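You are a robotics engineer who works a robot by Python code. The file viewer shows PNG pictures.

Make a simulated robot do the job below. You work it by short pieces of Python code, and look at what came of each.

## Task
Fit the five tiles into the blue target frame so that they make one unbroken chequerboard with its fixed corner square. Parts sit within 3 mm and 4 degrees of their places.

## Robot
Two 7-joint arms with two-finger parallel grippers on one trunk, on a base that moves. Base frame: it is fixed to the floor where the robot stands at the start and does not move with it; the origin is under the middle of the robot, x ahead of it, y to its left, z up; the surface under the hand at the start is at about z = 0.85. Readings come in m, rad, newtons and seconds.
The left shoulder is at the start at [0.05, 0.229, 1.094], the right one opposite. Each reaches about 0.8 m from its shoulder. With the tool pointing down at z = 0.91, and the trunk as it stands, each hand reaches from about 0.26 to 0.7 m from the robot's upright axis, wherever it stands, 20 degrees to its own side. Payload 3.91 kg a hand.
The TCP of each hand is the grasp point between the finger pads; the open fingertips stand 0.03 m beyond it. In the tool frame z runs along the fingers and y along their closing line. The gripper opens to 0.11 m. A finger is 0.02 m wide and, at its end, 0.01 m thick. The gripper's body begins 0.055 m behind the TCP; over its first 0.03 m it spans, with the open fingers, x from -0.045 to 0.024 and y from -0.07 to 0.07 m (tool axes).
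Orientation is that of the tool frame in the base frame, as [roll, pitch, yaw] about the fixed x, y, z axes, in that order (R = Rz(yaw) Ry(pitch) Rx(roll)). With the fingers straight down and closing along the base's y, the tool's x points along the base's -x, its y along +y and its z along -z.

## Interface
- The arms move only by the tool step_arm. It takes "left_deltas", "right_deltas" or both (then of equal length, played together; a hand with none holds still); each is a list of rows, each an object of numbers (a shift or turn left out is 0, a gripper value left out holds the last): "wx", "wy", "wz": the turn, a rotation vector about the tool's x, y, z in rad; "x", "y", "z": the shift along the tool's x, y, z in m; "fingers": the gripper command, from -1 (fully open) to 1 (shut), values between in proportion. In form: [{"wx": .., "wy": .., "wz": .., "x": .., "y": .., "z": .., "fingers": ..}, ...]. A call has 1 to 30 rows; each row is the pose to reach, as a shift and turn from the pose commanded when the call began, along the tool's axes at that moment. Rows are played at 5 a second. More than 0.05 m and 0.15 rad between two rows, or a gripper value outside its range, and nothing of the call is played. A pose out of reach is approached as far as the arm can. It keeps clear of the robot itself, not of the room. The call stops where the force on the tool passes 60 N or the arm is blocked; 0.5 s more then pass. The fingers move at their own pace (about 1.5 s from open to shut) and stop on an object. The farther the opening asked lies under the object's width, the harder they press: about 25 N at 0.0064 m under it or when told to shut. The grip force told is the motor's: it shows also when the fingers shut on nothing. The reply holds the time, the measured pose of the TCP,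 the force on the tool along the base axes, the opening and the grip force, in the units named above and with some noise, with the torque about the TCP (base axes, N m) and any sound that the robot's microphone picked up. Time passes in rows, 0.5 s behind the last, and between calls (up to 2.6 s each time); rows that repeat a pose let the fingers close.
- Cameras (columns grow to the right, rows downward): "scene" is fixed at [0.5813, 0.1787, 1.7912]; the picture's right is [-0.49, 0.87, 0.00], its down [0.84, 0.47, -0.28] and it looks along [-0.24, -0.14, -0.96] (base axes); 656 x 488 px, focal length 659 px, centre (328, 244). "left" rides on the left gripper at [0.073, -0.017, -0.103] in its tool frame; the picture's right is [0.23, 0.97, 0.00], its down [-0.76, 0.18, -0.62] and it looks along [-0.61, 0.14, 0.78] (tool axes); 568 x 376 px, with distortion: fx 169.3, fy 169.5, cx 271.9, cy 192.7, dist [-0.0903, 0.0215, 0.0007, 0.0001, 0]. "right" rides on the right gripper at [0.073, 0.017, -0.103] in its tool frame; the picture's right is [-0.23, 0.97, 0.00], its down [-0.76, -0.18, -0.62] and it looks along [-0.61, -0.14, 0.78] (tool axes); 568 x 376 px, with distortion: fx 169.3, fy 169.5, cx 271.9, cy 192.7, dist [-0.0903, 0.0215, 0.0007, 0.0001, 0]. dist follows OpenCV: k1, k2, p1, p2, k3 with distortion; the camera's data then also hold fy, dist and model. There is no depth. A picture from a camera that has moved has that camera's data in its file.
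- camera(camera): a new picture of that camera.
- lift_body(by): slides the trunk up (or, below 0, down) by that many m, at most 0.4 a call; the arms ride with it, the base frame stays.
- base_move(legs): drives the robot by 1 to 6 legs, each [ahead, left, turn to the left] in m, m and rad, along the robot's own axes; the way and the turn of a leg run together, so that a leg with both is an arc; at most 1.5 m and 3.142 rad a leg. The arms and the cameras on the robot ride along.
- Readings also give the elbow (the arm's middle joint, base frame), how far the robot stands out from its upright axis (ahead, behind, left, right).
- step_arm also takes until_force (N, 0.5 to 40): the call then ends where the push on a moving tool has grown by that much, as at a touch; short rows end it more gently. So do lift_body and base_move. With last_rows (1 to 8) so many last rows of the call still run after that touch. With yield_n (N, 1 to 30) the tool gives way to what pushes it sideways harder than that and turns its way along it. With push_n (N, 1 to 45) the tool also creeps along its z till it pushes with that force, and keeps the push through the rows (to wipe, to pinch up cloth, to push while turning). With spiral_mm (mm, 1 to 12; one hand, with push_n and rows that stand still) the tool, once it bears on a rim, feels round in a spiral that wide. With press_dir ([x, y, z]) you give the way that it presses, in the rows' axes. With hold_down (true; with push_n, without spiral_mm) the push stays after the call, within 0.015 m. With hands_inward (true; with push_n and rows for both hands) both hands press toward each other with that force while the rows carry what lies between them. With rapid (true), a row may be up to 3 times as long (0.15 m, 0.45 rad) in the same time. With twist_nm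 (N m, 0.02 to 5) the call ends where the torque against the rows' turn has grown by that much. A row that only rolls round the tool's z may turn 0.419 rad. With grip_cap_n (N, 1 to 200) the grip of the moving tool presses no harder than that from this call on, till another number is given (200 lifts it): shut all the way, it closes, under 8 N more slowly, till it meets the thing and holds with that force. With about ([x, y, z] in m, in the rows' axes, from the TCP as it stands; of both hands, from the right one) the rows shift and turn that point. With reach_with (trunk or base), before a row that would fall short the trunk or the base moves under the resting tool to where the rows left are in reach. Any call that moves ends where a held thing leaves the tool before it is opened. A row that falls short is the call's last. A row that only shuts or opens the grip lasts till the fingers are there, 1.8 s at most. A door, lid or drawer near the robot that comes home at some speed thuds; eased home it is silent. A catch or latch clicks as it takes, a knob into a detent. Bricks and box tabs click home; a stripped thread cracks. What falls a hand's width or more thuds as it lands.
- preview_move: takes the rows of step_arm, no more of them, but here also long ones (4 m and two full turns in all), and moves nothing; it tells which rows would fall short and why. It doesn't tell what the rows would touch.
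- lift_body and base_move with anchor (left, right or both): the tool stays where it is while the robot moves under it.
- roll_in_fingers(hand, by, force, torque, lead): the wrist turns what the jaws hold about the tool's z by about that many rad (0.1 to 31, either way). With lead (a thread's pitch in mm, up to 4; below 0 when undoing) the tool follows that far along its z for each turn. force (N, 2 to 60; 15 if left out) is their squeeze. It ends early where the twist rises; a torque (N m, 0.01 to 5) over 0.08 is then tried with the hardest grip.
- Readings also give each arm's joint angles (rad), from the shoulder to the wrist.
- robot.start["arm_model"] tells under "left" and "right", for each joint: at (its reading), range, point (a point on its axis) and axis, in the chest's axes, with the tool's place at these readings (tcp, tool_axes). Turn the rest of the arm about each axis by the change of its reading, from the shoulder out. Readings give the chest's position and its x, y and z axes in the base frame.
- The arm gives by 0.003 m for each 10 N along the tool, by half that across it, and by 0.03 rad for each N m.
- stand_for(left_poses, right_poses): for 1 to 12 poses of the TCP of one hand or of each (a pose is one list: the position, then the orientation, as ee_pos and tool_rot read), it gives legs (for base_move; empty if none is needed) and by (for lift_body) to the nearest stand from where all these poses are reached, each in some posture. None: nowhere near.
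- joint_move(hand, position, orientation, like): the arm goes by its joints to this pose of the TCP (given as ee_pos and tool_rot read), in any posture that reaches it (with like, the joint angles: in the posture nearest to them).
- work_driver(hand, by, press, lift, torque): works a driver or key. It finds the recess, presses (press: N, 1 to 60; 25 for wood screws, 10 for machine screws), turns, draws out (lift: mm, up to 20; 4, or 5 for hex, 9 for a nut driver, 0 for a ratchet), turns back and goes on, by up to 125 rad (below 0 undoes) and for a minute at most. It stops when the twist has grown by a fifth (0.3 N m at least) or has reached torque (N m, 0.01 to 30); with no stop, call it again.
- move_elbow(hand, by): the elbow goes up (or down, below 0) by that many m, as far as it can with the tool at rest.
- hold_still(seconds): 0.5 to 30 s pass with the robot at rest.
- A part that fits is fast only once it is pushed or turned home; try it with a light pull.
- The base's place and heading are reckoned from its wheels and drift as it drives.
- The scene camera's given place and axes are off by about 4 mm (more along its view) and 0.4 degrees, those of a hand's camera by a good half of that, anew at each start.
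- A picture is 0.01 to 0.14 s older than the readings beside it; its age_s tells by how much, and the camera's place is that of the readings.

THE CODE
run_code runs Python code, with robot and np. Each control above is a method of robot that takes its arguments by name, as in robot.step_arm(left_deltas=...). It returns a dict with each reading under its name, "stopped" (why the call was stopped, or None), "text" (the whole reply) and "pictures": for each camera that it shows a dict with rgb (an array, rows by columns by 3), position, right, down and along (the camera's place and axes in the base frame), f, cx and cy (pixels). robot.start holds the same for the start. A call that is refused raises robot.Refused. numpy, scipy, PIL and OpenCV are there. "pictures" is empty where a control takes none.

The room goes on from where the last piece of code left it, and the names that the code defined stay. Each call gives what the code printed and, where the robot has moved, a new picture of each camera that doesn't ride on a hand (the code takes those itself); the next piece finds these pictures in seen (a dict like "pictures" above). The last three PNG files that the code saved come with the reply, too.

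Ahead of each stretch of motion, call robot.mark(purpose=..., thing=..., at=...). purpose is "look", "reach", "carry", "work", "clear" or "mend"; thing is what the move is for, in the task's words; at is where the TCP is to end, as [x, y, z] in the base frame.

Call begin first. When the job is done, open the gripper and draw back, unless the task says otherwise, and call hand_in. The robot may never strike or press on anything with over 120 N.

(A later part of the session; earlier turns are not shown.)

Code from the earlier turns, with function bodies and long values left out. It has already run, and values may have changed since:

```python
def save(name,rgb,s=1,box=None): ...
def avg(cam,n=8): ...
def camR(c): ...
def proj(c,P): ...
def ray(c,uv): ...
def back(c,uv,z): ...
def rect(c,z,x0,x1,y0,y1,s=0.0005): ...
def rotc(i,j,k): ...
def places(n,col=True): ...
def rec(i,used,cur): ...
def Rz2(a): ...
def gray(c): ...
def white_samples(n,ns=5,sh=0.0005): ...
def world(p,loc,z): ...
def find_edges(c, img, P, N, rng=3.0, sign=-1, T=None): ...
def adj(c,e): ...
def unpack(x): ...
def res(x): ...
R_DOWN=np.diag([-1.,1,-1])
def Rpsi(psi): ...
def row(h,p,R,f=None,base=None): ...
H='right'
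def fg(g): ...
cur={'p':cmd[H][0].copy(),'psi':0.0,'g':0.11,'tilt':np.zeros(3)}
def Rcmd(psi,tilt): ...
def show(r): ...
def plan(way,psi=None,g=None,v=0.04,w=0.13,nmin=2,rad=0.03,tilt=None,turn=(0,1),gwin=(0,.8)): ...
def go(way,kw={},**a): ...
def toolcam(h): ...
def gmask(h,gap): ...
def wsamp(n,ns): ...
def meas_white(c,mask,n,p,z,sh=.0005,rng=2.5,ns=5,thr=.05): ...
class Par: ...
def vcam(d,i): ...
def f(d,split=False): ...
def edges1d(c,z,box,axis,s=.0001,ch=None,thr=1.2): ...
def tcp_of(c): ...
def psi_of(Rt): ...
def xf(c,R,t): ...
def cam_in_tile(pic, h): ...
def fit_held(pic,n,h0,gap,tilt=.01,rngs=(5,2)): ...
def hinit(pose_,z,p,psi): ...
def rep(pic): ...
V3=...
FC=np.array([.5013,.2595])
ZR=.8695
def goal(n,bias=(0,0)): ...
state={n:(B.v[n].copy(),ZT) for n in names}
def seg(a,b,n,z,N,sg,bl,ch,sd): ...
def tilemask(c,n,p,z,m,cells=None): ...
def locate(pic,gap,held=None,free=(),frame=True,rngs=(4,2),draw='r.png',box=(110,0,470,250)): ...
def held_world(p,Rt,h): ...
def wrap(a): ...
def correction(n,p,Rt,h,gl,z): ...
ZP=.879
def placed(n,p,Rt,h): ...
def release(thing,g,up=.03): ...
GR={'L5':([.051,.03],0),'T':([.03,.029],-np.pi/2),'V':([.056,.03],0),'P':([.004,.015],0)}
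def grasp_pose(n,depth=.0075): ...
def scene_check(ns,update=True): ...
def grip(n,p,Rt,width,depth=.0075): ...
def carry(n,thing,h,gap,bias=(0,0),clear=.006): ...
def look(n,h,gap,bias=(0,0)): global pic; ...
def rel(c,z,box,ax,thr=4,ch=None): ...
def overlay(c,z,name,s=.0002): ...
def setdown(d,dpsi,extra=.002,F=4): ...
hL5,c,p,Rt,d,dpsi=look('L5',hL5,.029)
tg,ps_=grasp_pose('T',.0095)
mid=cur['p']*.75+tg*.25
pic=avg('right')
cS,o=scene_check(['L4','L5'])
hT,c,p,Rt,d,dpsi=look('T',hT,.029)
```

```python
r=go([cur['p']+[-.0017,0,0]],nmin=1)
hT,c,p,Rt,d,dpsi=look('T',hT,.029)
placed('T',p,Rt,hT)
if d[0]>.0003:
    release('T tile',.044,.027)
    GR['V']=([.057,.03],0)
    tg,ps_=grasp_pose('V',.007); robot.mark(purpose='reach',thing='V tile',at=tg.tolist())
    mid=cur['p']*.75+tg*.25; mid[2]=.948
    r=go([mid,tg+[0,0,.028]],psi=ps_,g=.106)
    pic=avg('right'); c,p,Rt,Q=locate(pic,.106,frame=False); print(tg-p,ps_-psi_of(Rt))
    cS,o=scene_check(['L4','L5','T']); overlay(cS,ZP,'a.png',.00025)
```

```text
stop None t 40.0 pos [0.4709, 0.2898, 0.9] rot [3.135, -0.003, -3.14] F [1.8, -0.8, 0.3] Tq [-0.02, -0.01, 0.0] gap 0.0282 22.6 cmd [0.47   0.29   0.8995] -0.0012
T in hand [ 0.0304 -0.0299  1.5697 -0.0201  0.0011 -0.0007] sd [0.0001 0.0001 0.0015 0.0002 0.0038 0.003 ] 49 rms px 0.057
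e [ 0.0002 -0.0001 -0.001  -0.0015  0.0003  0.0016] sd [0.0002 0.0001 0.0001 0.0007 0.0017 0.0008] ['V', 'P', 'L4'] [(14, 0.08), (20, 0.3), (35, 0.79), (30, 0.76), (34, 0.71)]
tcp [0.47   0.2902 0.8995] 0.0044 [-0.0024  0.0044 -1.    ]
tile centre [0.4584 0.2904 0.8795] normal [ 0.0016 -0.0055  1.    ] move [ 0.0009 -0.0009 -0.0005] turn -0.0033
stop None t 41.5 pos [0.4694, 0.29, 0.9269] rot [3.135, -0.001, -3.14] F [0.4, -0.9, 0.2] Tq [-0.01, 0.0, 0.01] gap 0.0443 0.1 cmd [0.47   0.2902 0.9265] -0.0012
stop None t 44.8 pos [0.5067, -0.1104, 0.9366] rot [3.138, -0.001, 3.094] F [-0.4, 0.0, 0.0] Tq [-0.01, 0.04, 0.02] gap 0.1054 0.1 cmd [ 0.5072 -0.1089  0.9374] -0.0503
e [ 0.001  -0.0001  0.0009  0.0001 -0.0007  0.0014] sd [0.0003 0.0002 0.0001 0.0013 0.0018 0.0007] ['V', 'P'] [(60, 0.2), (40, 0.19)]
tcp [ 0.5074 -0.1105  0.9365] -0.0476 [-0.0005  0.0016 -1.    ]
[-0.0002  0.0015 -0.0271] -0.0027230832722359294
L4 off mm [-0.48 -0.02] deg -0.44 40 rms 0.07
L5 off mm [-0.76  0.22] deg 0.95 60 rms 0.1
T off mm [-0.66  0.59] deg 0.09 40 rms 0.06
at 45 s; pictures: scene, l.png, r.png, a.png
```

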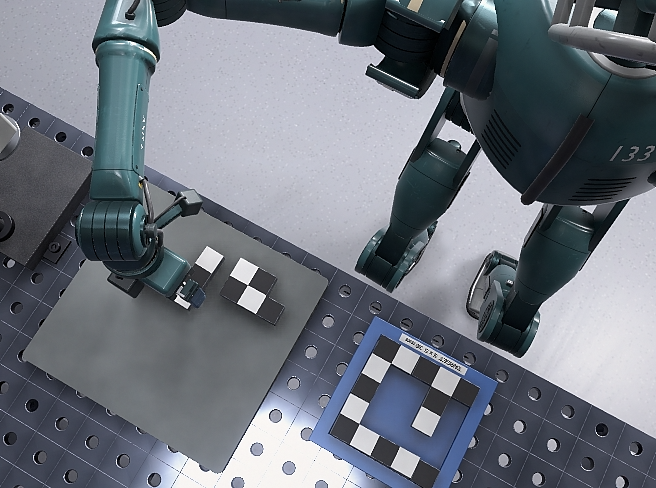

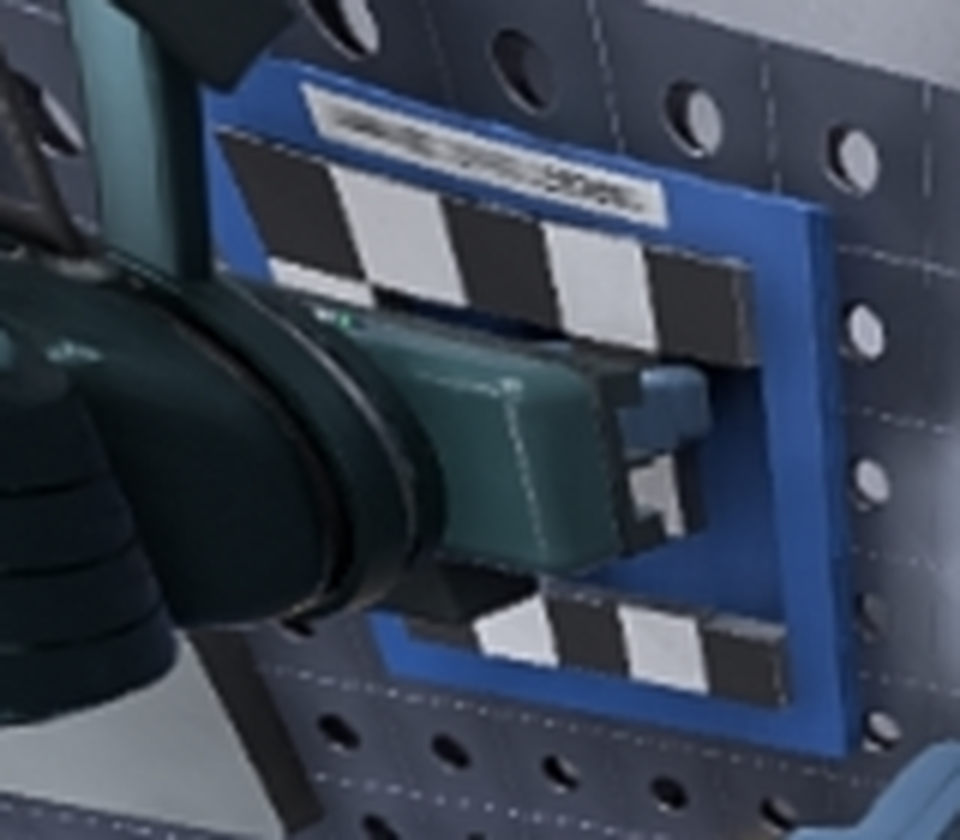

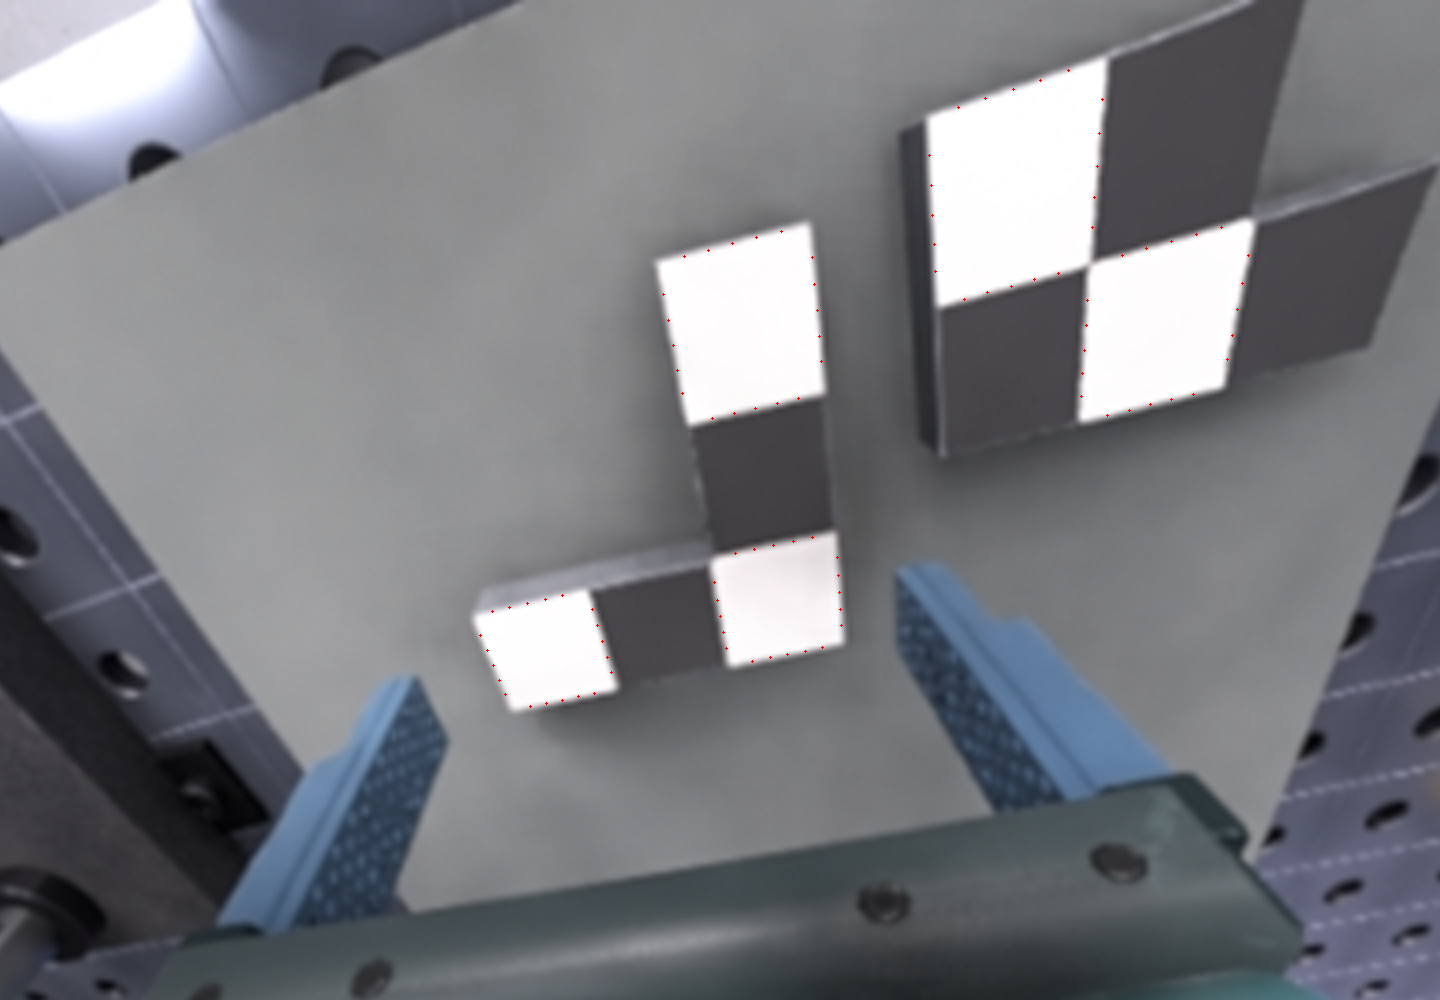

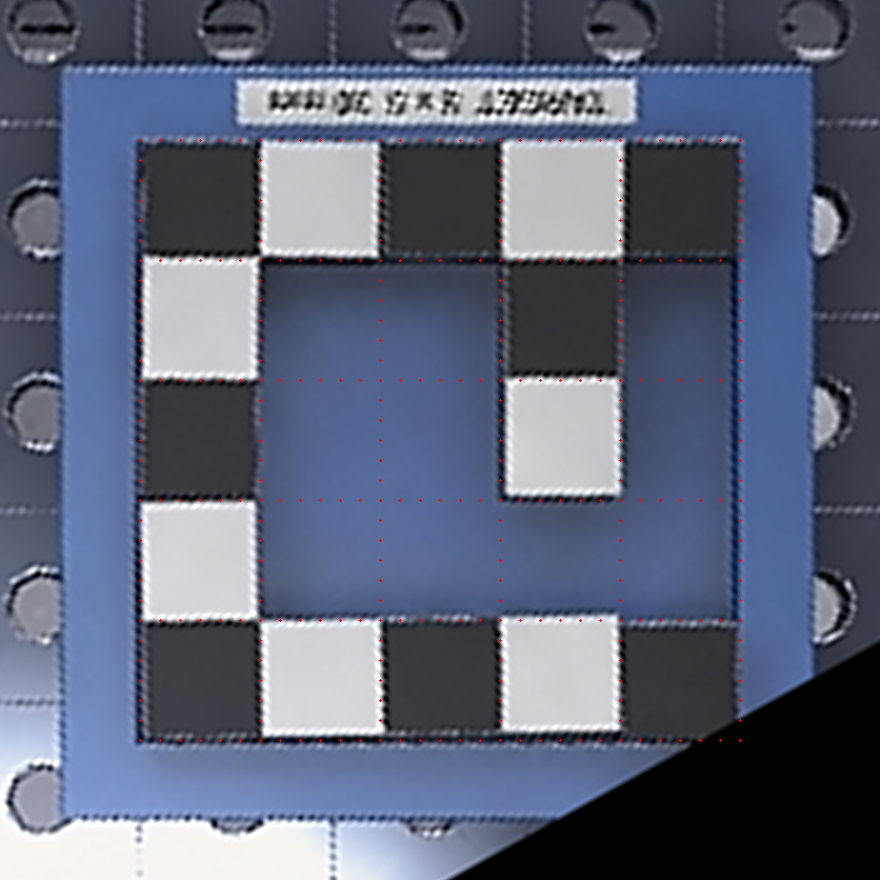

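```python
state['T']=(o['T'],ZP)
hV=grip('V',p,Rt,.089,.007)
EDGE=np.array([.0745,.03,-.016])   # far bottom edge of the V, tile axes
def edge_world(p,Rt,h):
    Rw,tw=held_world(p,Rt,h); e=Rw@EDGE+tw; print('edge rel mm',((e-[FC[0],FC[1]+.03,ZP])*1000).round(2),'normal',Rw[:,2],'yaw',round(np.arctan2(-Rw[0,1],Rw[1,1]),4)); return e,Rw
def edge_in_hand(h):
    _,R,t=cam_in_tile(V3,h); return R@EDGE+t
if abs(hV[3]+.0226)<.002:
    TH=np.radians(8); psi=-hV[2]-.002
    G=Rcmd(psi,[0,TH,0])@R_DOWN; tg=np.array([FC[0]+.042,FC[1]+.031,ZP+.006])-G@edge_in_hand(hV)
    robot.mark(purpose='carry',thing='V tile',at=[FC[0]+.027,FC[1]+.03,ZP-hV[3]])
    r=go([cur['p']+[0,0,.05],np.r_[tg[:2],.95],tg],psi=psi,tilt=[0,TH,0],turn=(.15,.9),rad=.02,v=.035)
    hV,c,p,Rt,d,dpsi=look('V',hV,.089); e,Rw=edge_world(p,Rt,hV)
```

```text
stop None t 46.5 pos [0.5069, -0.1083, 0.9094] rot [3.14, 0.001, 3.094] F [-0.1, 0.7, 0.6] Tq [0.01, -0.01, -0.02] gap 0.0884 22.4 cmd [ 0.5072 -0.1089  0.9094] -0.0514
V in hand [-0.0562 -0.0299 -0.001  -0.0222 -0.0015  0.0034] sd [0.0001 0.     0.0008 0.0001 0.0019 0.002 ] 88 rms px 0.133
stop None t 50.5 pos [0.5309, 0.2922, 0.9263] rot [3.139, -0.137, -3.138] F [-0.9, 0.1, -1.3] Tq [-0.02, -0.02, 0.01] gap 0.0884 22.6 cmd [0.5306 0.2905 0.9255] -0.001
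V in hand [-0.0563 -0.0301  0.0038 -0.0217  0.0025  0.0077] sd [0.0001 0.     0.0009 0.0001 0.0022 0.0025] 83 rms px 0.23
e [ 0.0012  0.0005  0.0003  0.0011 -0.0012 -0.0001] sd [0.0002 0.0002 0.0001 0.001  0.0013 0.0006] ['P', 'L4', 'L5', 'T'] [(11, 0.66), (40, 0.47), (25, 0.2), (29, 0.22), (26, 0.76), (27, 1.02)]
tcp [0.5295 0.2921 0.9251] 0.0047 [-0.1358  0.0024 -0.9907]
tile centre [0.5122 0.3041 0.9057] normal [ 0.1434 -0.0049  0.9897] move [ 0.001  -0.0028 -0.0267] turn -0.009
edge rel mm [40.86  2.98  6.13] normal [ 0.1434 -0.0049  0.9897] yaw 0.0081
at 50 s; pictures: scene, r.png, l.png
```

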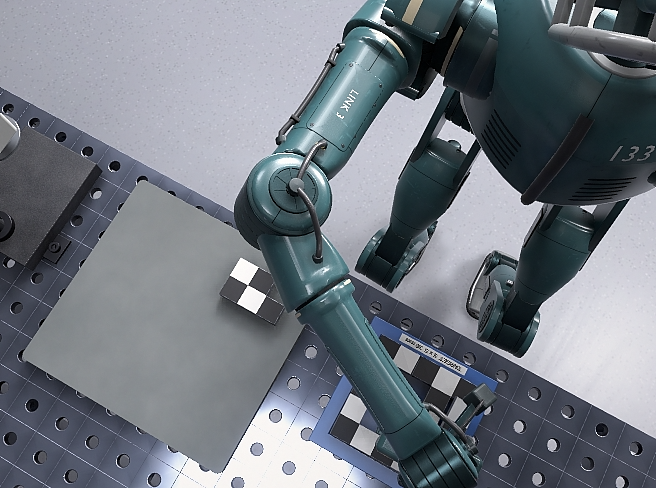

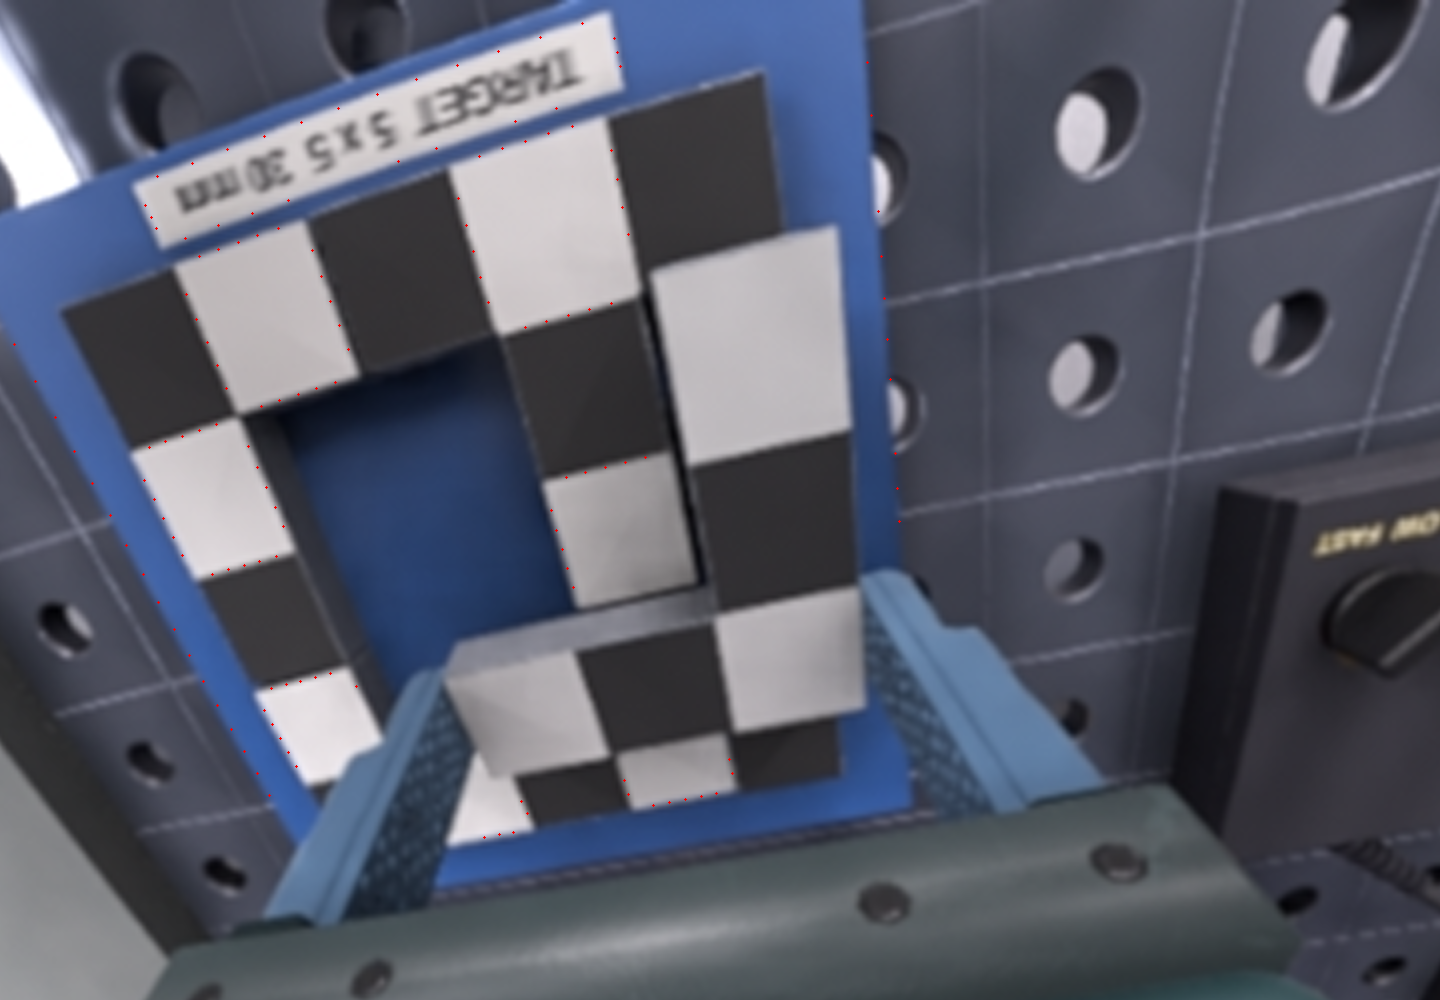

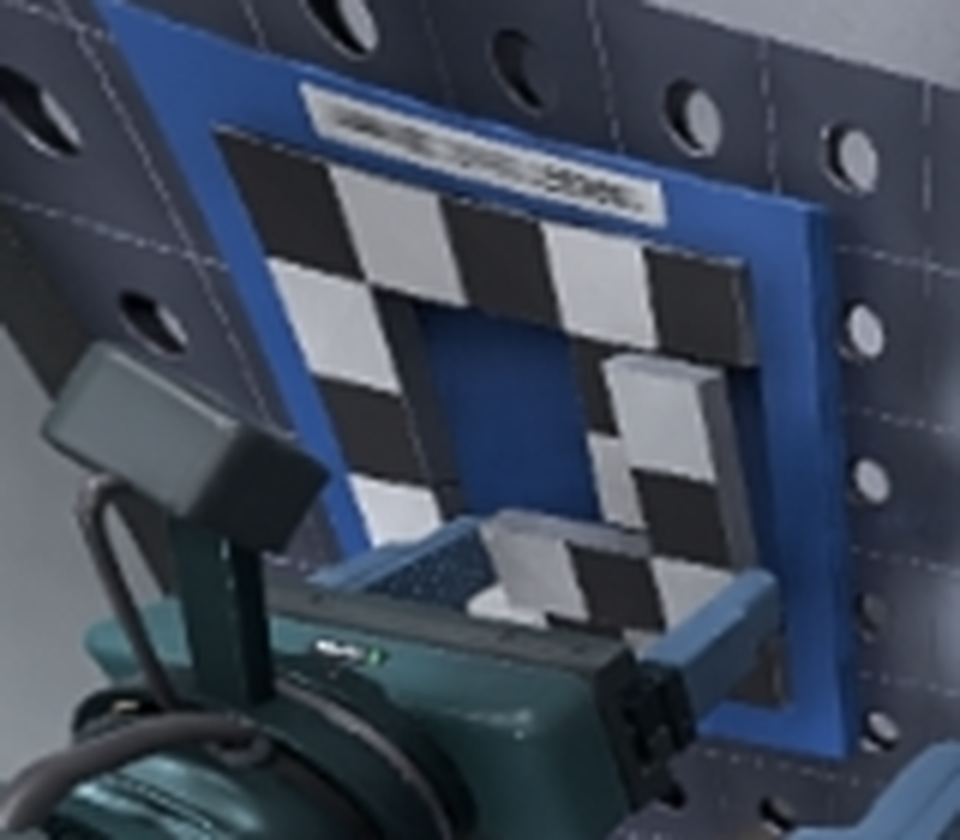

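```python
hV=np.array([-.0562,-.030,.0005,-.0221,0,.0045]); e,Rw=edge_world(p,Rt,hV)
O=np.array([FC[0],FC[1]+.03,ZP])
def edge_rows(e,steps,dpsi=0,F=6):
    base=(cur['p'].copy(),Rcmd(cur['psi'],cur['tilt'])); eh=edge_in_hand(hV); e0=base[0]+base[1]@R_DOWN@eh; rows=[]
    for x,y,z,th in steps:
        R=Rcmd(cur['psi']+dpsi,[0,th,0]); q=e0+(O+np.array([x,y,z])/1000-e)-R@R_DOWN@eh; rows.append(row(H,q,R,None,base))
    r=robot.step_arm(right_deltas=rows,until_force=F); cur.update(p=q,psi=cur['psi']+dpsi,tilt=np.array([0,th,0])); show(r); return r
r=edge_rows(e,[(41.2,1.5,3,TH),(41.4,1,0,TH),(41.5,1,-2.3,TH),(43,1,-2.5,TH),(44.6,1,-2.5,TH)],-.003)
h_,c,p,Rt,d,dpsi=look('V',hV,.089); e,Rw=edge_world(p,Rt,hV)
```

```text
edge rel mm [41.07  2.84  5.78] normal [ 0.1402 -0.0024  0.9901] yaw 0.0052
stop None t 51.8 pos [0.5342, 0.2896, 0.9178] rot [3.139, -0.138, 3.139] F [-0.1, 0.1, -1.1] Tq [0.0, 0.01, 0.03] gap 0.0884 22.3 cmd [0.533  0.2903 0.9168] -0.004
V in hand [-0.0564 -0.0301  0.0025 -0.0217  0.002   0.0061] sd [0.0001 0.     0.0009 0.0001 0.0022 0.0025] 86 rms px 0.25
e [-0.0002 -0.0009 -0.0008 -0.0009 -0.001   0.0013] sd [0.0002 0.0002 0.0001 0.0011 0.0013 0.0006] ['P', 'L4', 'L5', 'T'] [(8, 0.14), (40, 0.5), (28, 0.7), (30, 0.24), (22, 1.19), (28, 1.11)]
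tcp [0.533  0.2897 0.9166] -0.0031 [-0.1382  0.0019 -0.9904]
tile centre [0.5157 0.3018 0.8973] normal [ 0.1443 -0.0039  0.9895] move [-0.0024 -0.0003 -0.0183] turn 0.0003
edge rel mm [44.49  0.22 -2.69] normal [ 0.1427 -0.0019  0.9898] yaw -0.0026
at 52 s; pictures: scene, r.png, l.png
```

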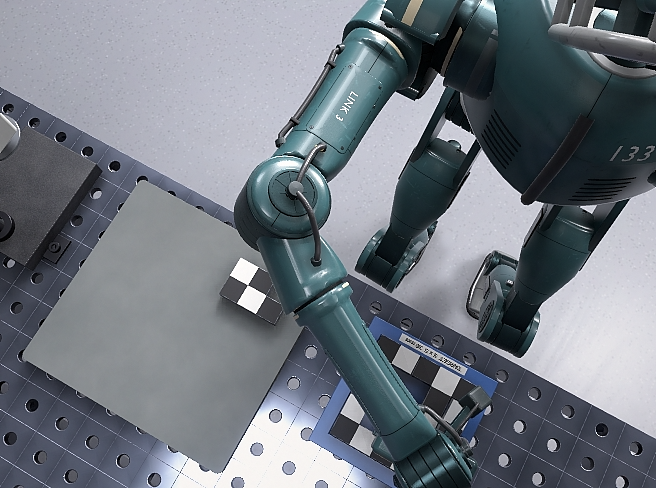

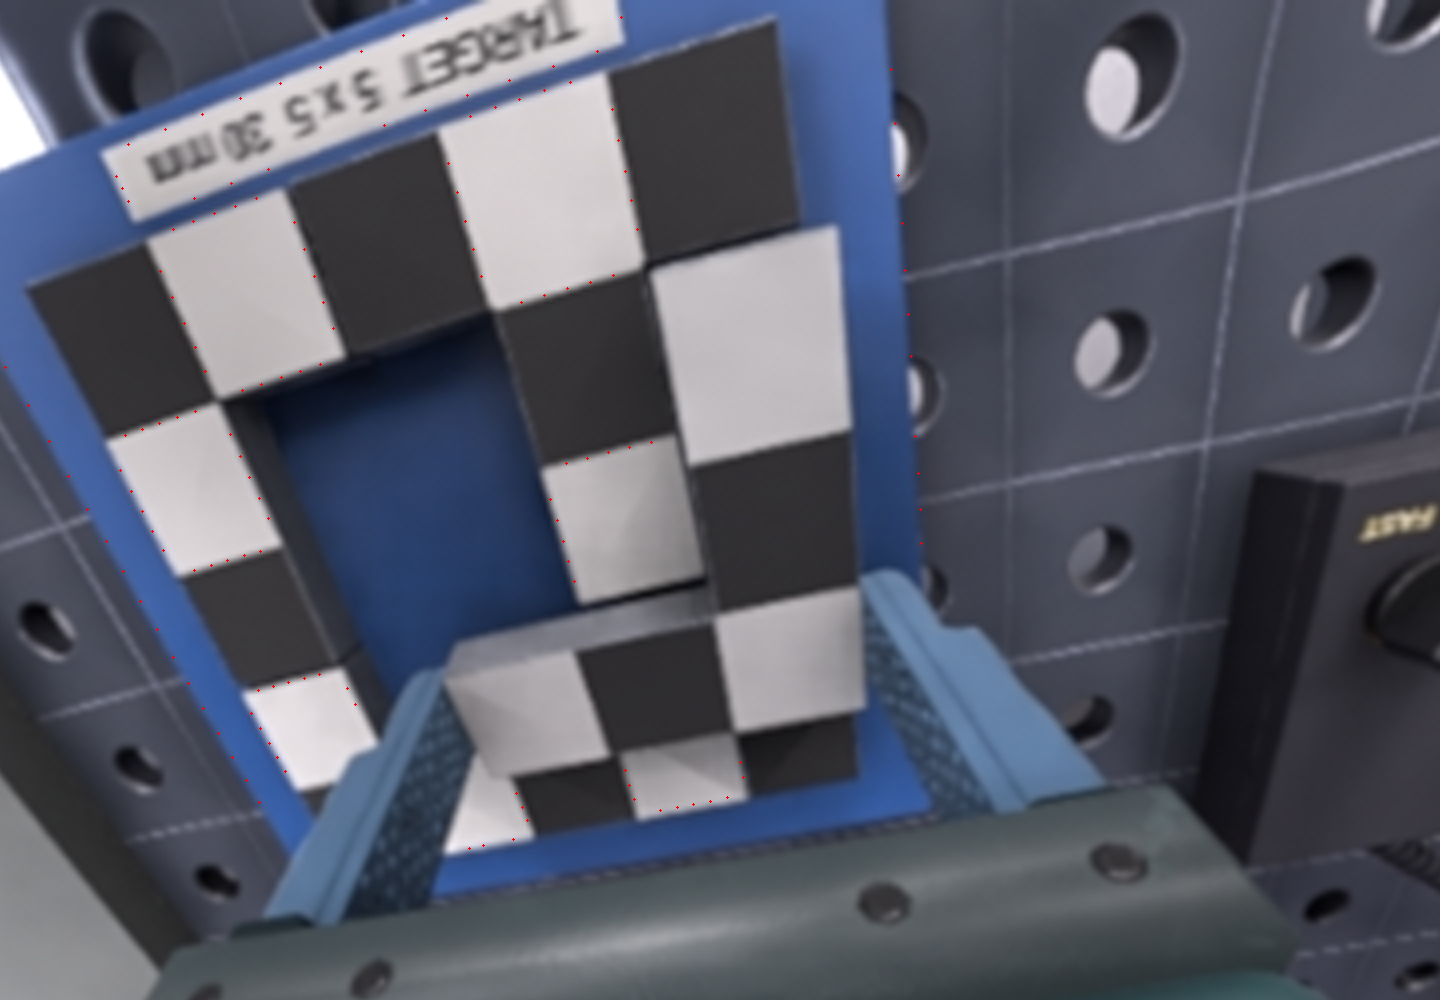

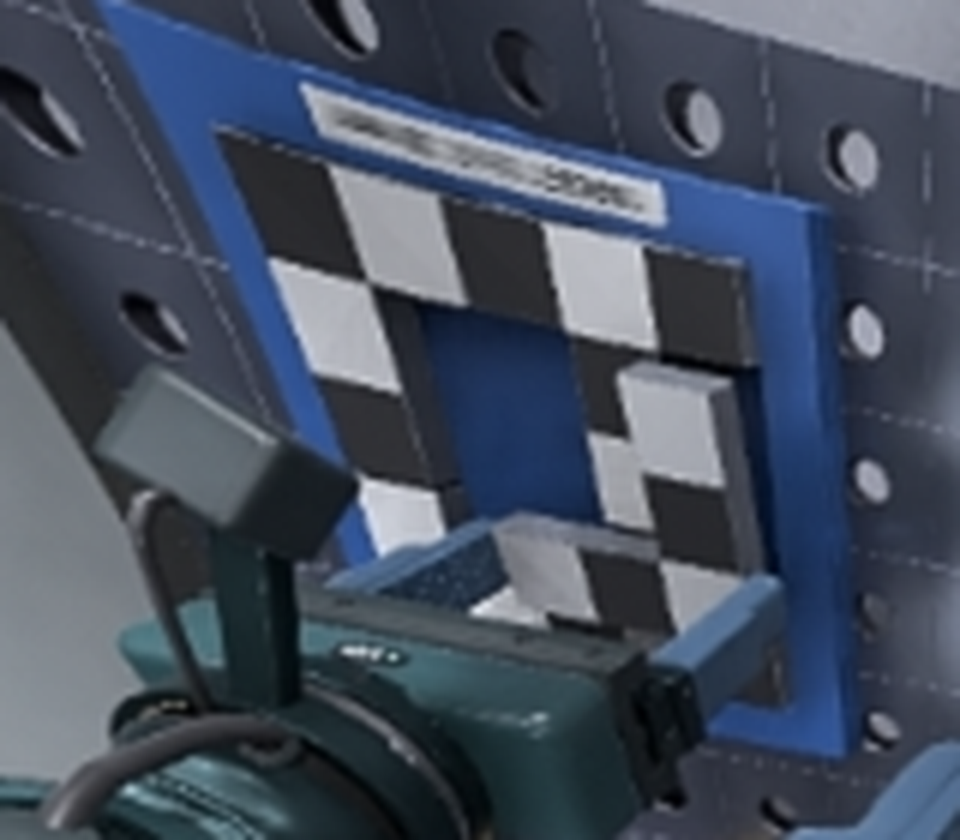

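```python
r=edge_rows(e,[(44.4,.8,-2.7,TH*.75),(44.4,.9,-2.8,TH*.5),(44.5,.9,-3,TH*.25),(44.5,.8,-4,0),(44.5,.7,-6,0)],0)
h_,c,p,Rt,d,dpsi=look('V',hV,.089); e,Rw=edge_world(p,Rt,hV)
```

```text
stop None t 53.1 pos [0.5275, 0.2903, 0.9123] rot [3.138, -0.002, 3.138] F [-0.8, 0.4, -0.2] Tq [-0.01, -0.01, 0.01] gap 0.0884 22.9 cmd [0.5275 0.2902 0.9112] -0.004
V in hand [-0.0563 -0.03    0.0018 -0.0218  0.0028  0.0062] sd [0.0001 0.     0.0008 0.0001 0.002  0.0023] 88 rms px 0.145
e [ 0.0003 -0.0002 -0.0001  0.004  -0.0015  0.0011] sd [0.0002 0.0002 0.0001 0.0011 0.0013 0.0006] ['L4', 'L5', 'T'] [(40, 0.49), (21, 0.51), (30, 0.2), (20, 0.89), (31, 1.22)]
tcp [0.5269 0.2901 0.9111] -0.0014 [-0.0007  0.0082 -1.    ]
tile centre [0.5126 0.3024 0.8896] normal [ 0.0068 -0.0109  0.9999] move [ 0.0007 -0.0009 -0.0106] turn -0.0005
edge rel mm [43.85  0.96 -6.06] normal [ 0.0052 -0.0082  1.    ] yaw -0.0009
at 53 s; pictures: scene, r.png, l.png
```

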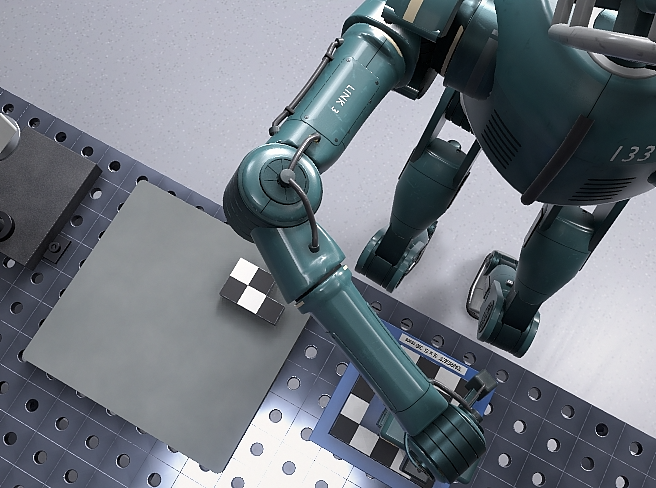

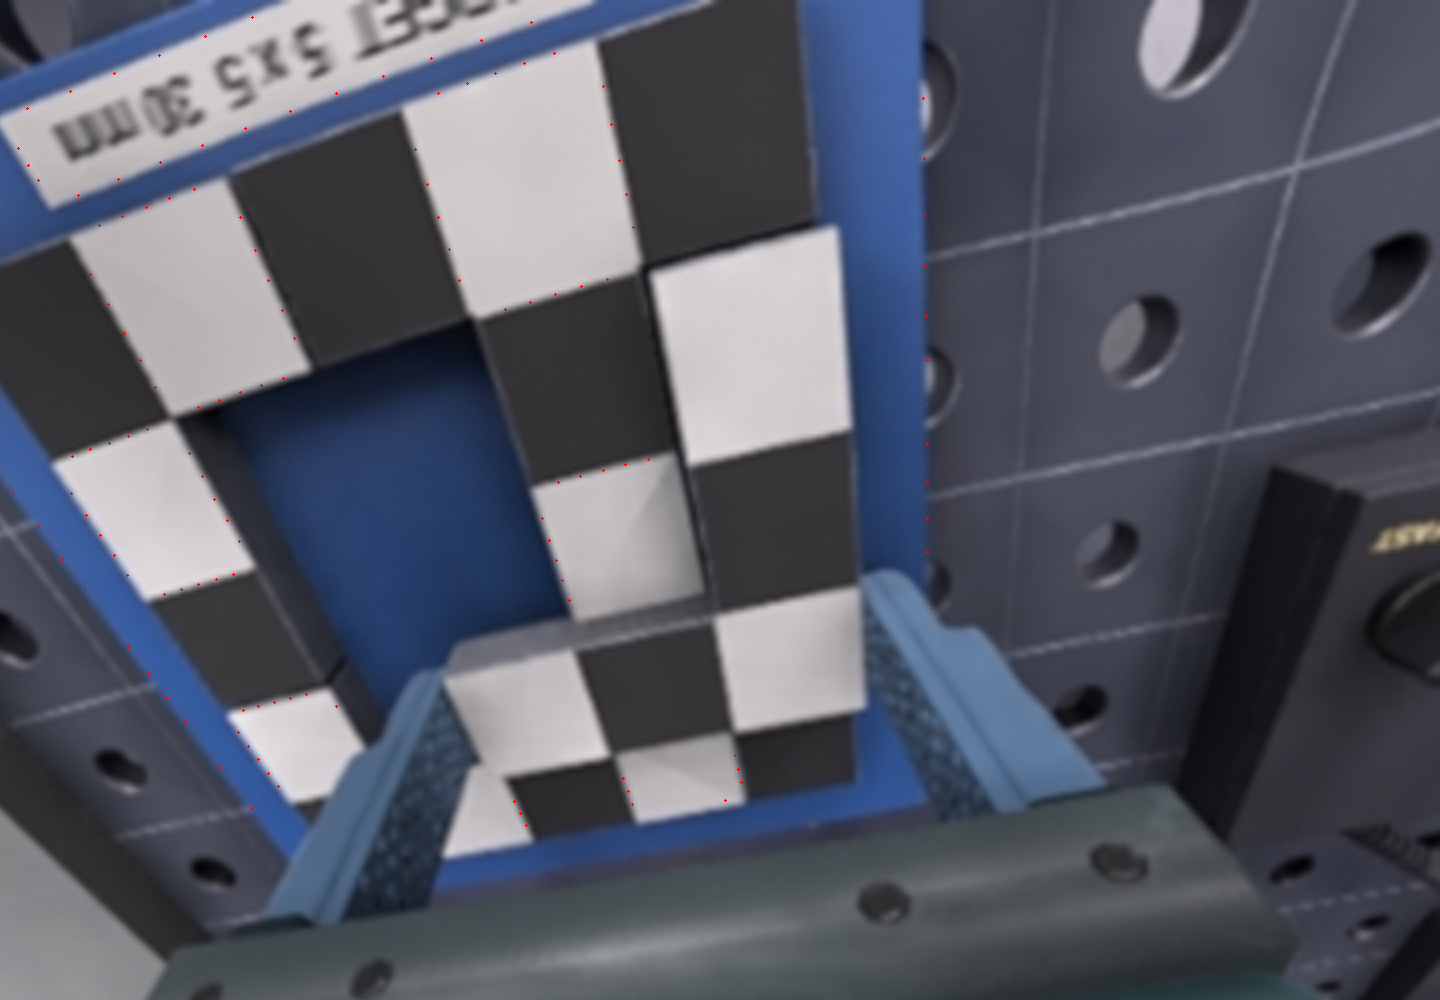

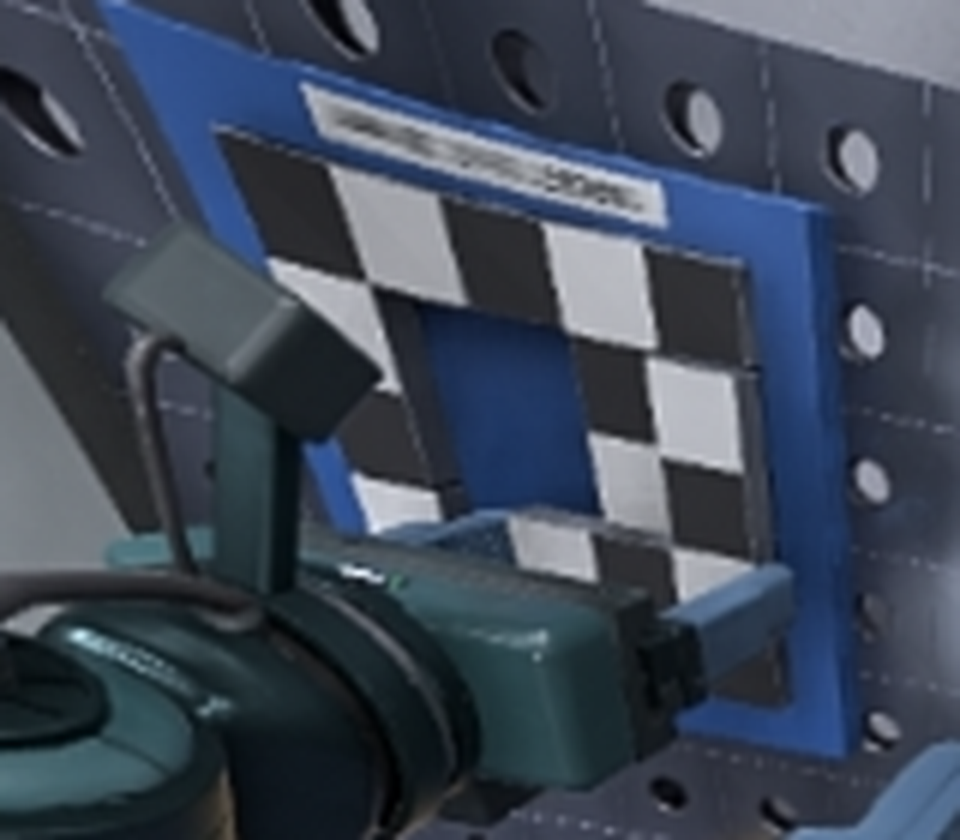

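```python
r=setdown(np.array([.0009,-.0004,-.0103]),0)
h_,c,p,Rt,d,dpsi=look('V',hV,.089); e,Rw=edge_world(p,Rt,hV)
```

```text
stop stopped in row 5 (right hand): the force on the tool changed by as much as was asked; the commanded pose now lies on the row's line, as far along as the tool got t 54.9 pos [0.5281, 0.2901, 0.9026] rot [3.139, -0.002, 3.14] F [-0.2, 0.0, 0.5] Tq [-0.04, -0.04, 0.01] gap 0.0884 22.5 cmd [0.5278 0.2897 0.8988] -0.004
V in hand [-0.0564 -0.0299 -0.0008 -0.0217 -0.0001 -0.0031] sd [0.0001 0.     0.0008 0.0001 0.0021 0.0023] 88 rms px 0.157
e [ 0.0003  0.0006 -0.0003  0.005  -0.0019  0.0005] sd [0.0002 0.0001 0.0001 0.001  0.0012 0.0005] ['L4', 'L5', 'T'] [(40, 0.54), (21, 0.39), (29, 0.2), (16, 0.74), (30, 1.17)]
tcp [0.528  0.2896 0.9019] -0.0009 [ 0.0001  0.0077 -1.    ]
tile centre [0.5137 0.3019 0.8802] normal [-0.0031 -0.0076  1.    ] move [-0.0003 -0.0003 -0.0012] turn 0.0017
edge rel mm [ 44.94   0.4  -15.3 ] normal [ 0.0044 -0.0077  1.    ] yaw -0.0004
at 55 s; pictures: scene, r.png, l.png
```

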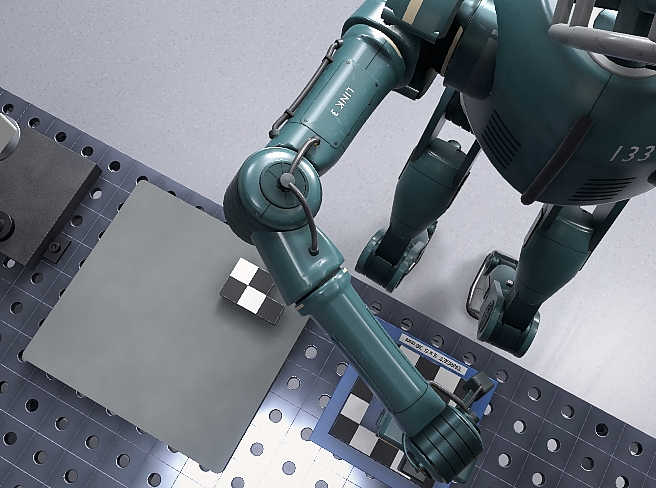

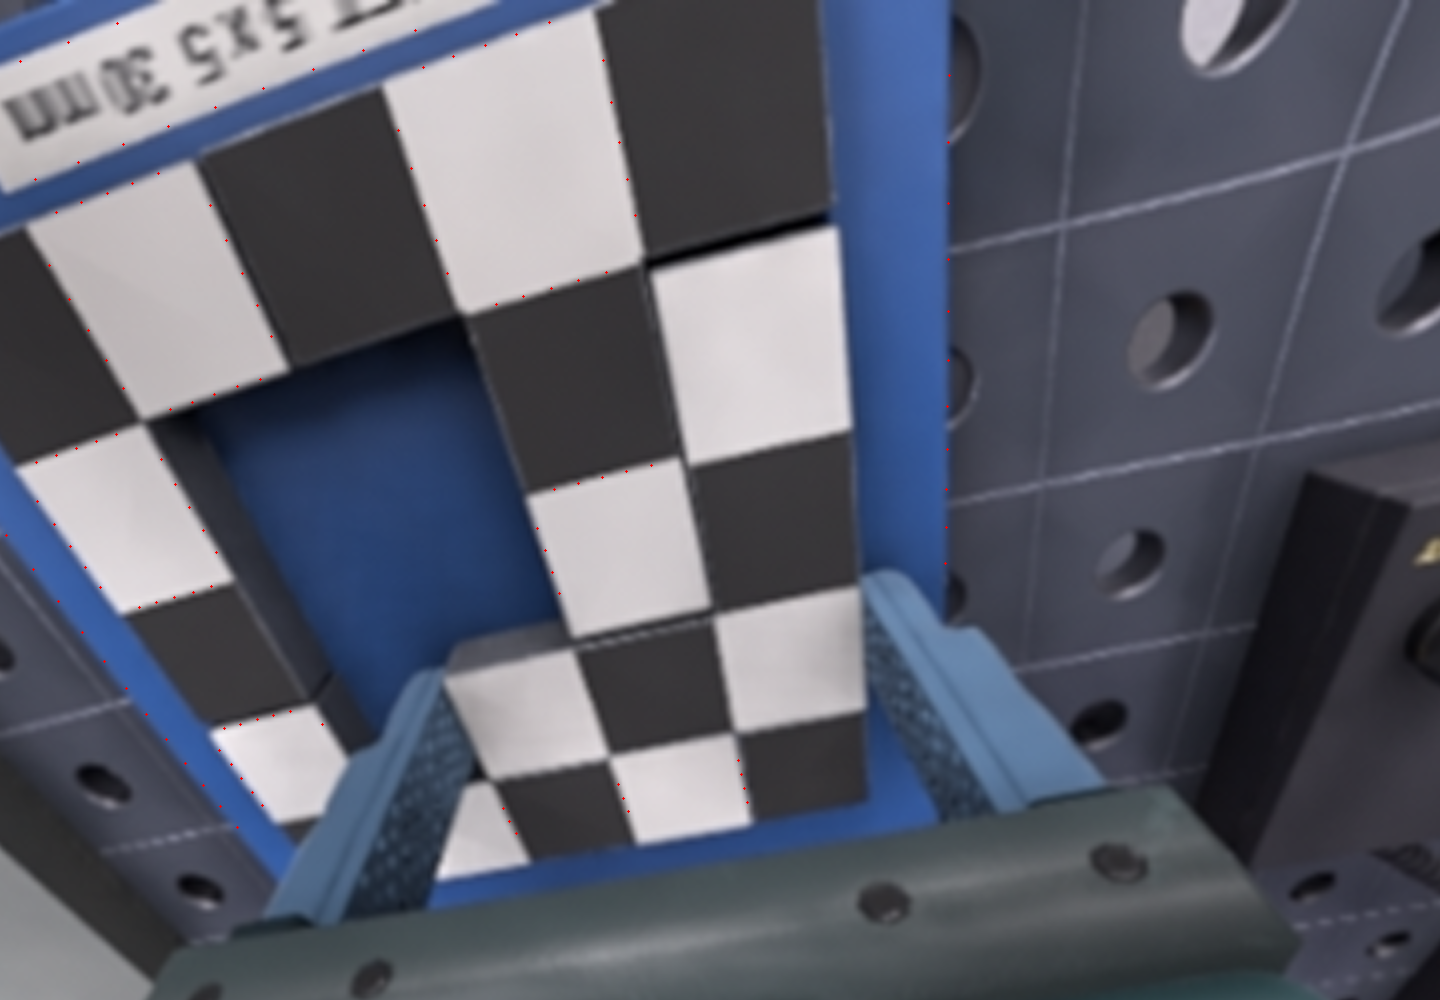

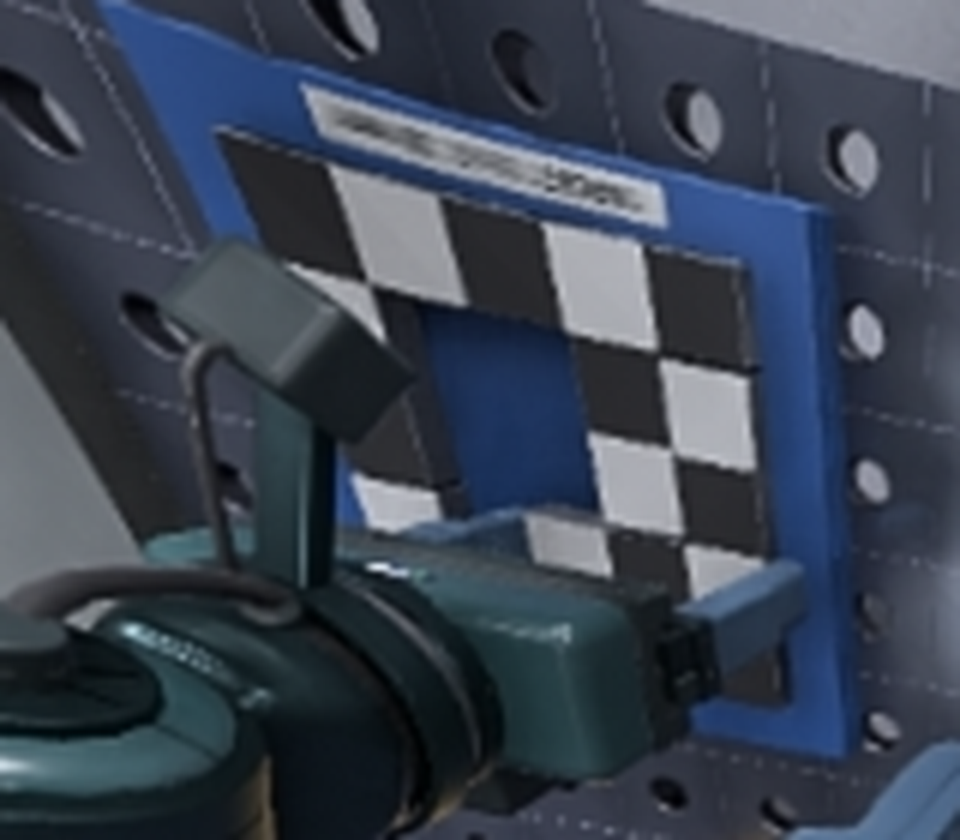

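```python
placed('V',p,Rt,hV)
release('V tile',.103,.025)
GR['P']=([.015,.023],-np.pi/2)
tg,ps_=grasp_pose('P',.0055)
base=(cur['p'],Rcmd(cur['psi'],cur['tilt']))
t=robot.preview_move(right_deltas=[row(H,tg,Rpsi(ps_),None,base),row(H,[.48,.245,.91],Rpsi(-np.pi+.03),None,base)])['text']; print(t)
if 'every row' in t:
    robot.mark(purpose='reach',thing='P tile',at=tg.tolist())
    mid=cur['p']*.75+tg*.25; mid[2]=.946
    r=go([mid,tg+[0,0,.026]],psi=ps_,g=.076,w=.14)
    pic=avg('right'); c,p,Rt,Q=locate(pic,.076,frame=False); print(tg-p,ps_-psi_of(Rt))
    cS,o=scene_check(['L4','L5','T','V']); overlay(cS,ZP,'a.png',.00025)
```

```text
stop None t 56.2 pos [0.5273, 0.2899, 0.9283] rot [3.138, 0.0, 3.14] F [0.3, -0.1, 0.3] Tq [0.0, 0.0, 0.0] gap 0.1034 0.1 cmd [0.528  0.2896 0.9269] -0.004
every row is in reach
stop None t 59.6 pos [0.4597, -0.002, 0.938] rot [3.141, 0.0, 1.574] F [-0.6, 0.4, 0.4] Tq [-0.02, 0.0, 0.01] gap 0.0753 0.0 cmd [ 0.4576 -0.0018  0.9369] -1.5689
code9:19: RuntimeWarning: invalid value encountered in cast
  if mask is not None: ok&=~mask[np.clip(u[:,1].round().astype(int),0,mask.shape[0]-1),np.clip(u[:,0].round().astype(int),0,mask.shape[1]-1)]
e [ 0.0013  0.0004  0.0007 -0.0007  0.0001  0.0014] sd [0.0004 0.0003 0.0004 0.0019 0.0019 0.0027] ['P'] [(40, 0.18)]
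tcp [ 0.4597 -0.0013  0.9371] -1.5644 [ 0.0005  0.0004 -1.    ]
[-0.0022 -0.0005 -0.0262] -0.004514963552870066
L4 off mm [-0.47 -0.02] deg -0.44 40 rms 0.07
L5 off mm [-0.06  0.28] deg 0.03 60 rms 0.1
T off mm [-0.64  0.6 ] deg 0.12 40 rms 0.06
V off mm [0.71 0.33] deg -0.19 60 rms 0.15
at 60 s; pictures: scene, r.png, a.png
```

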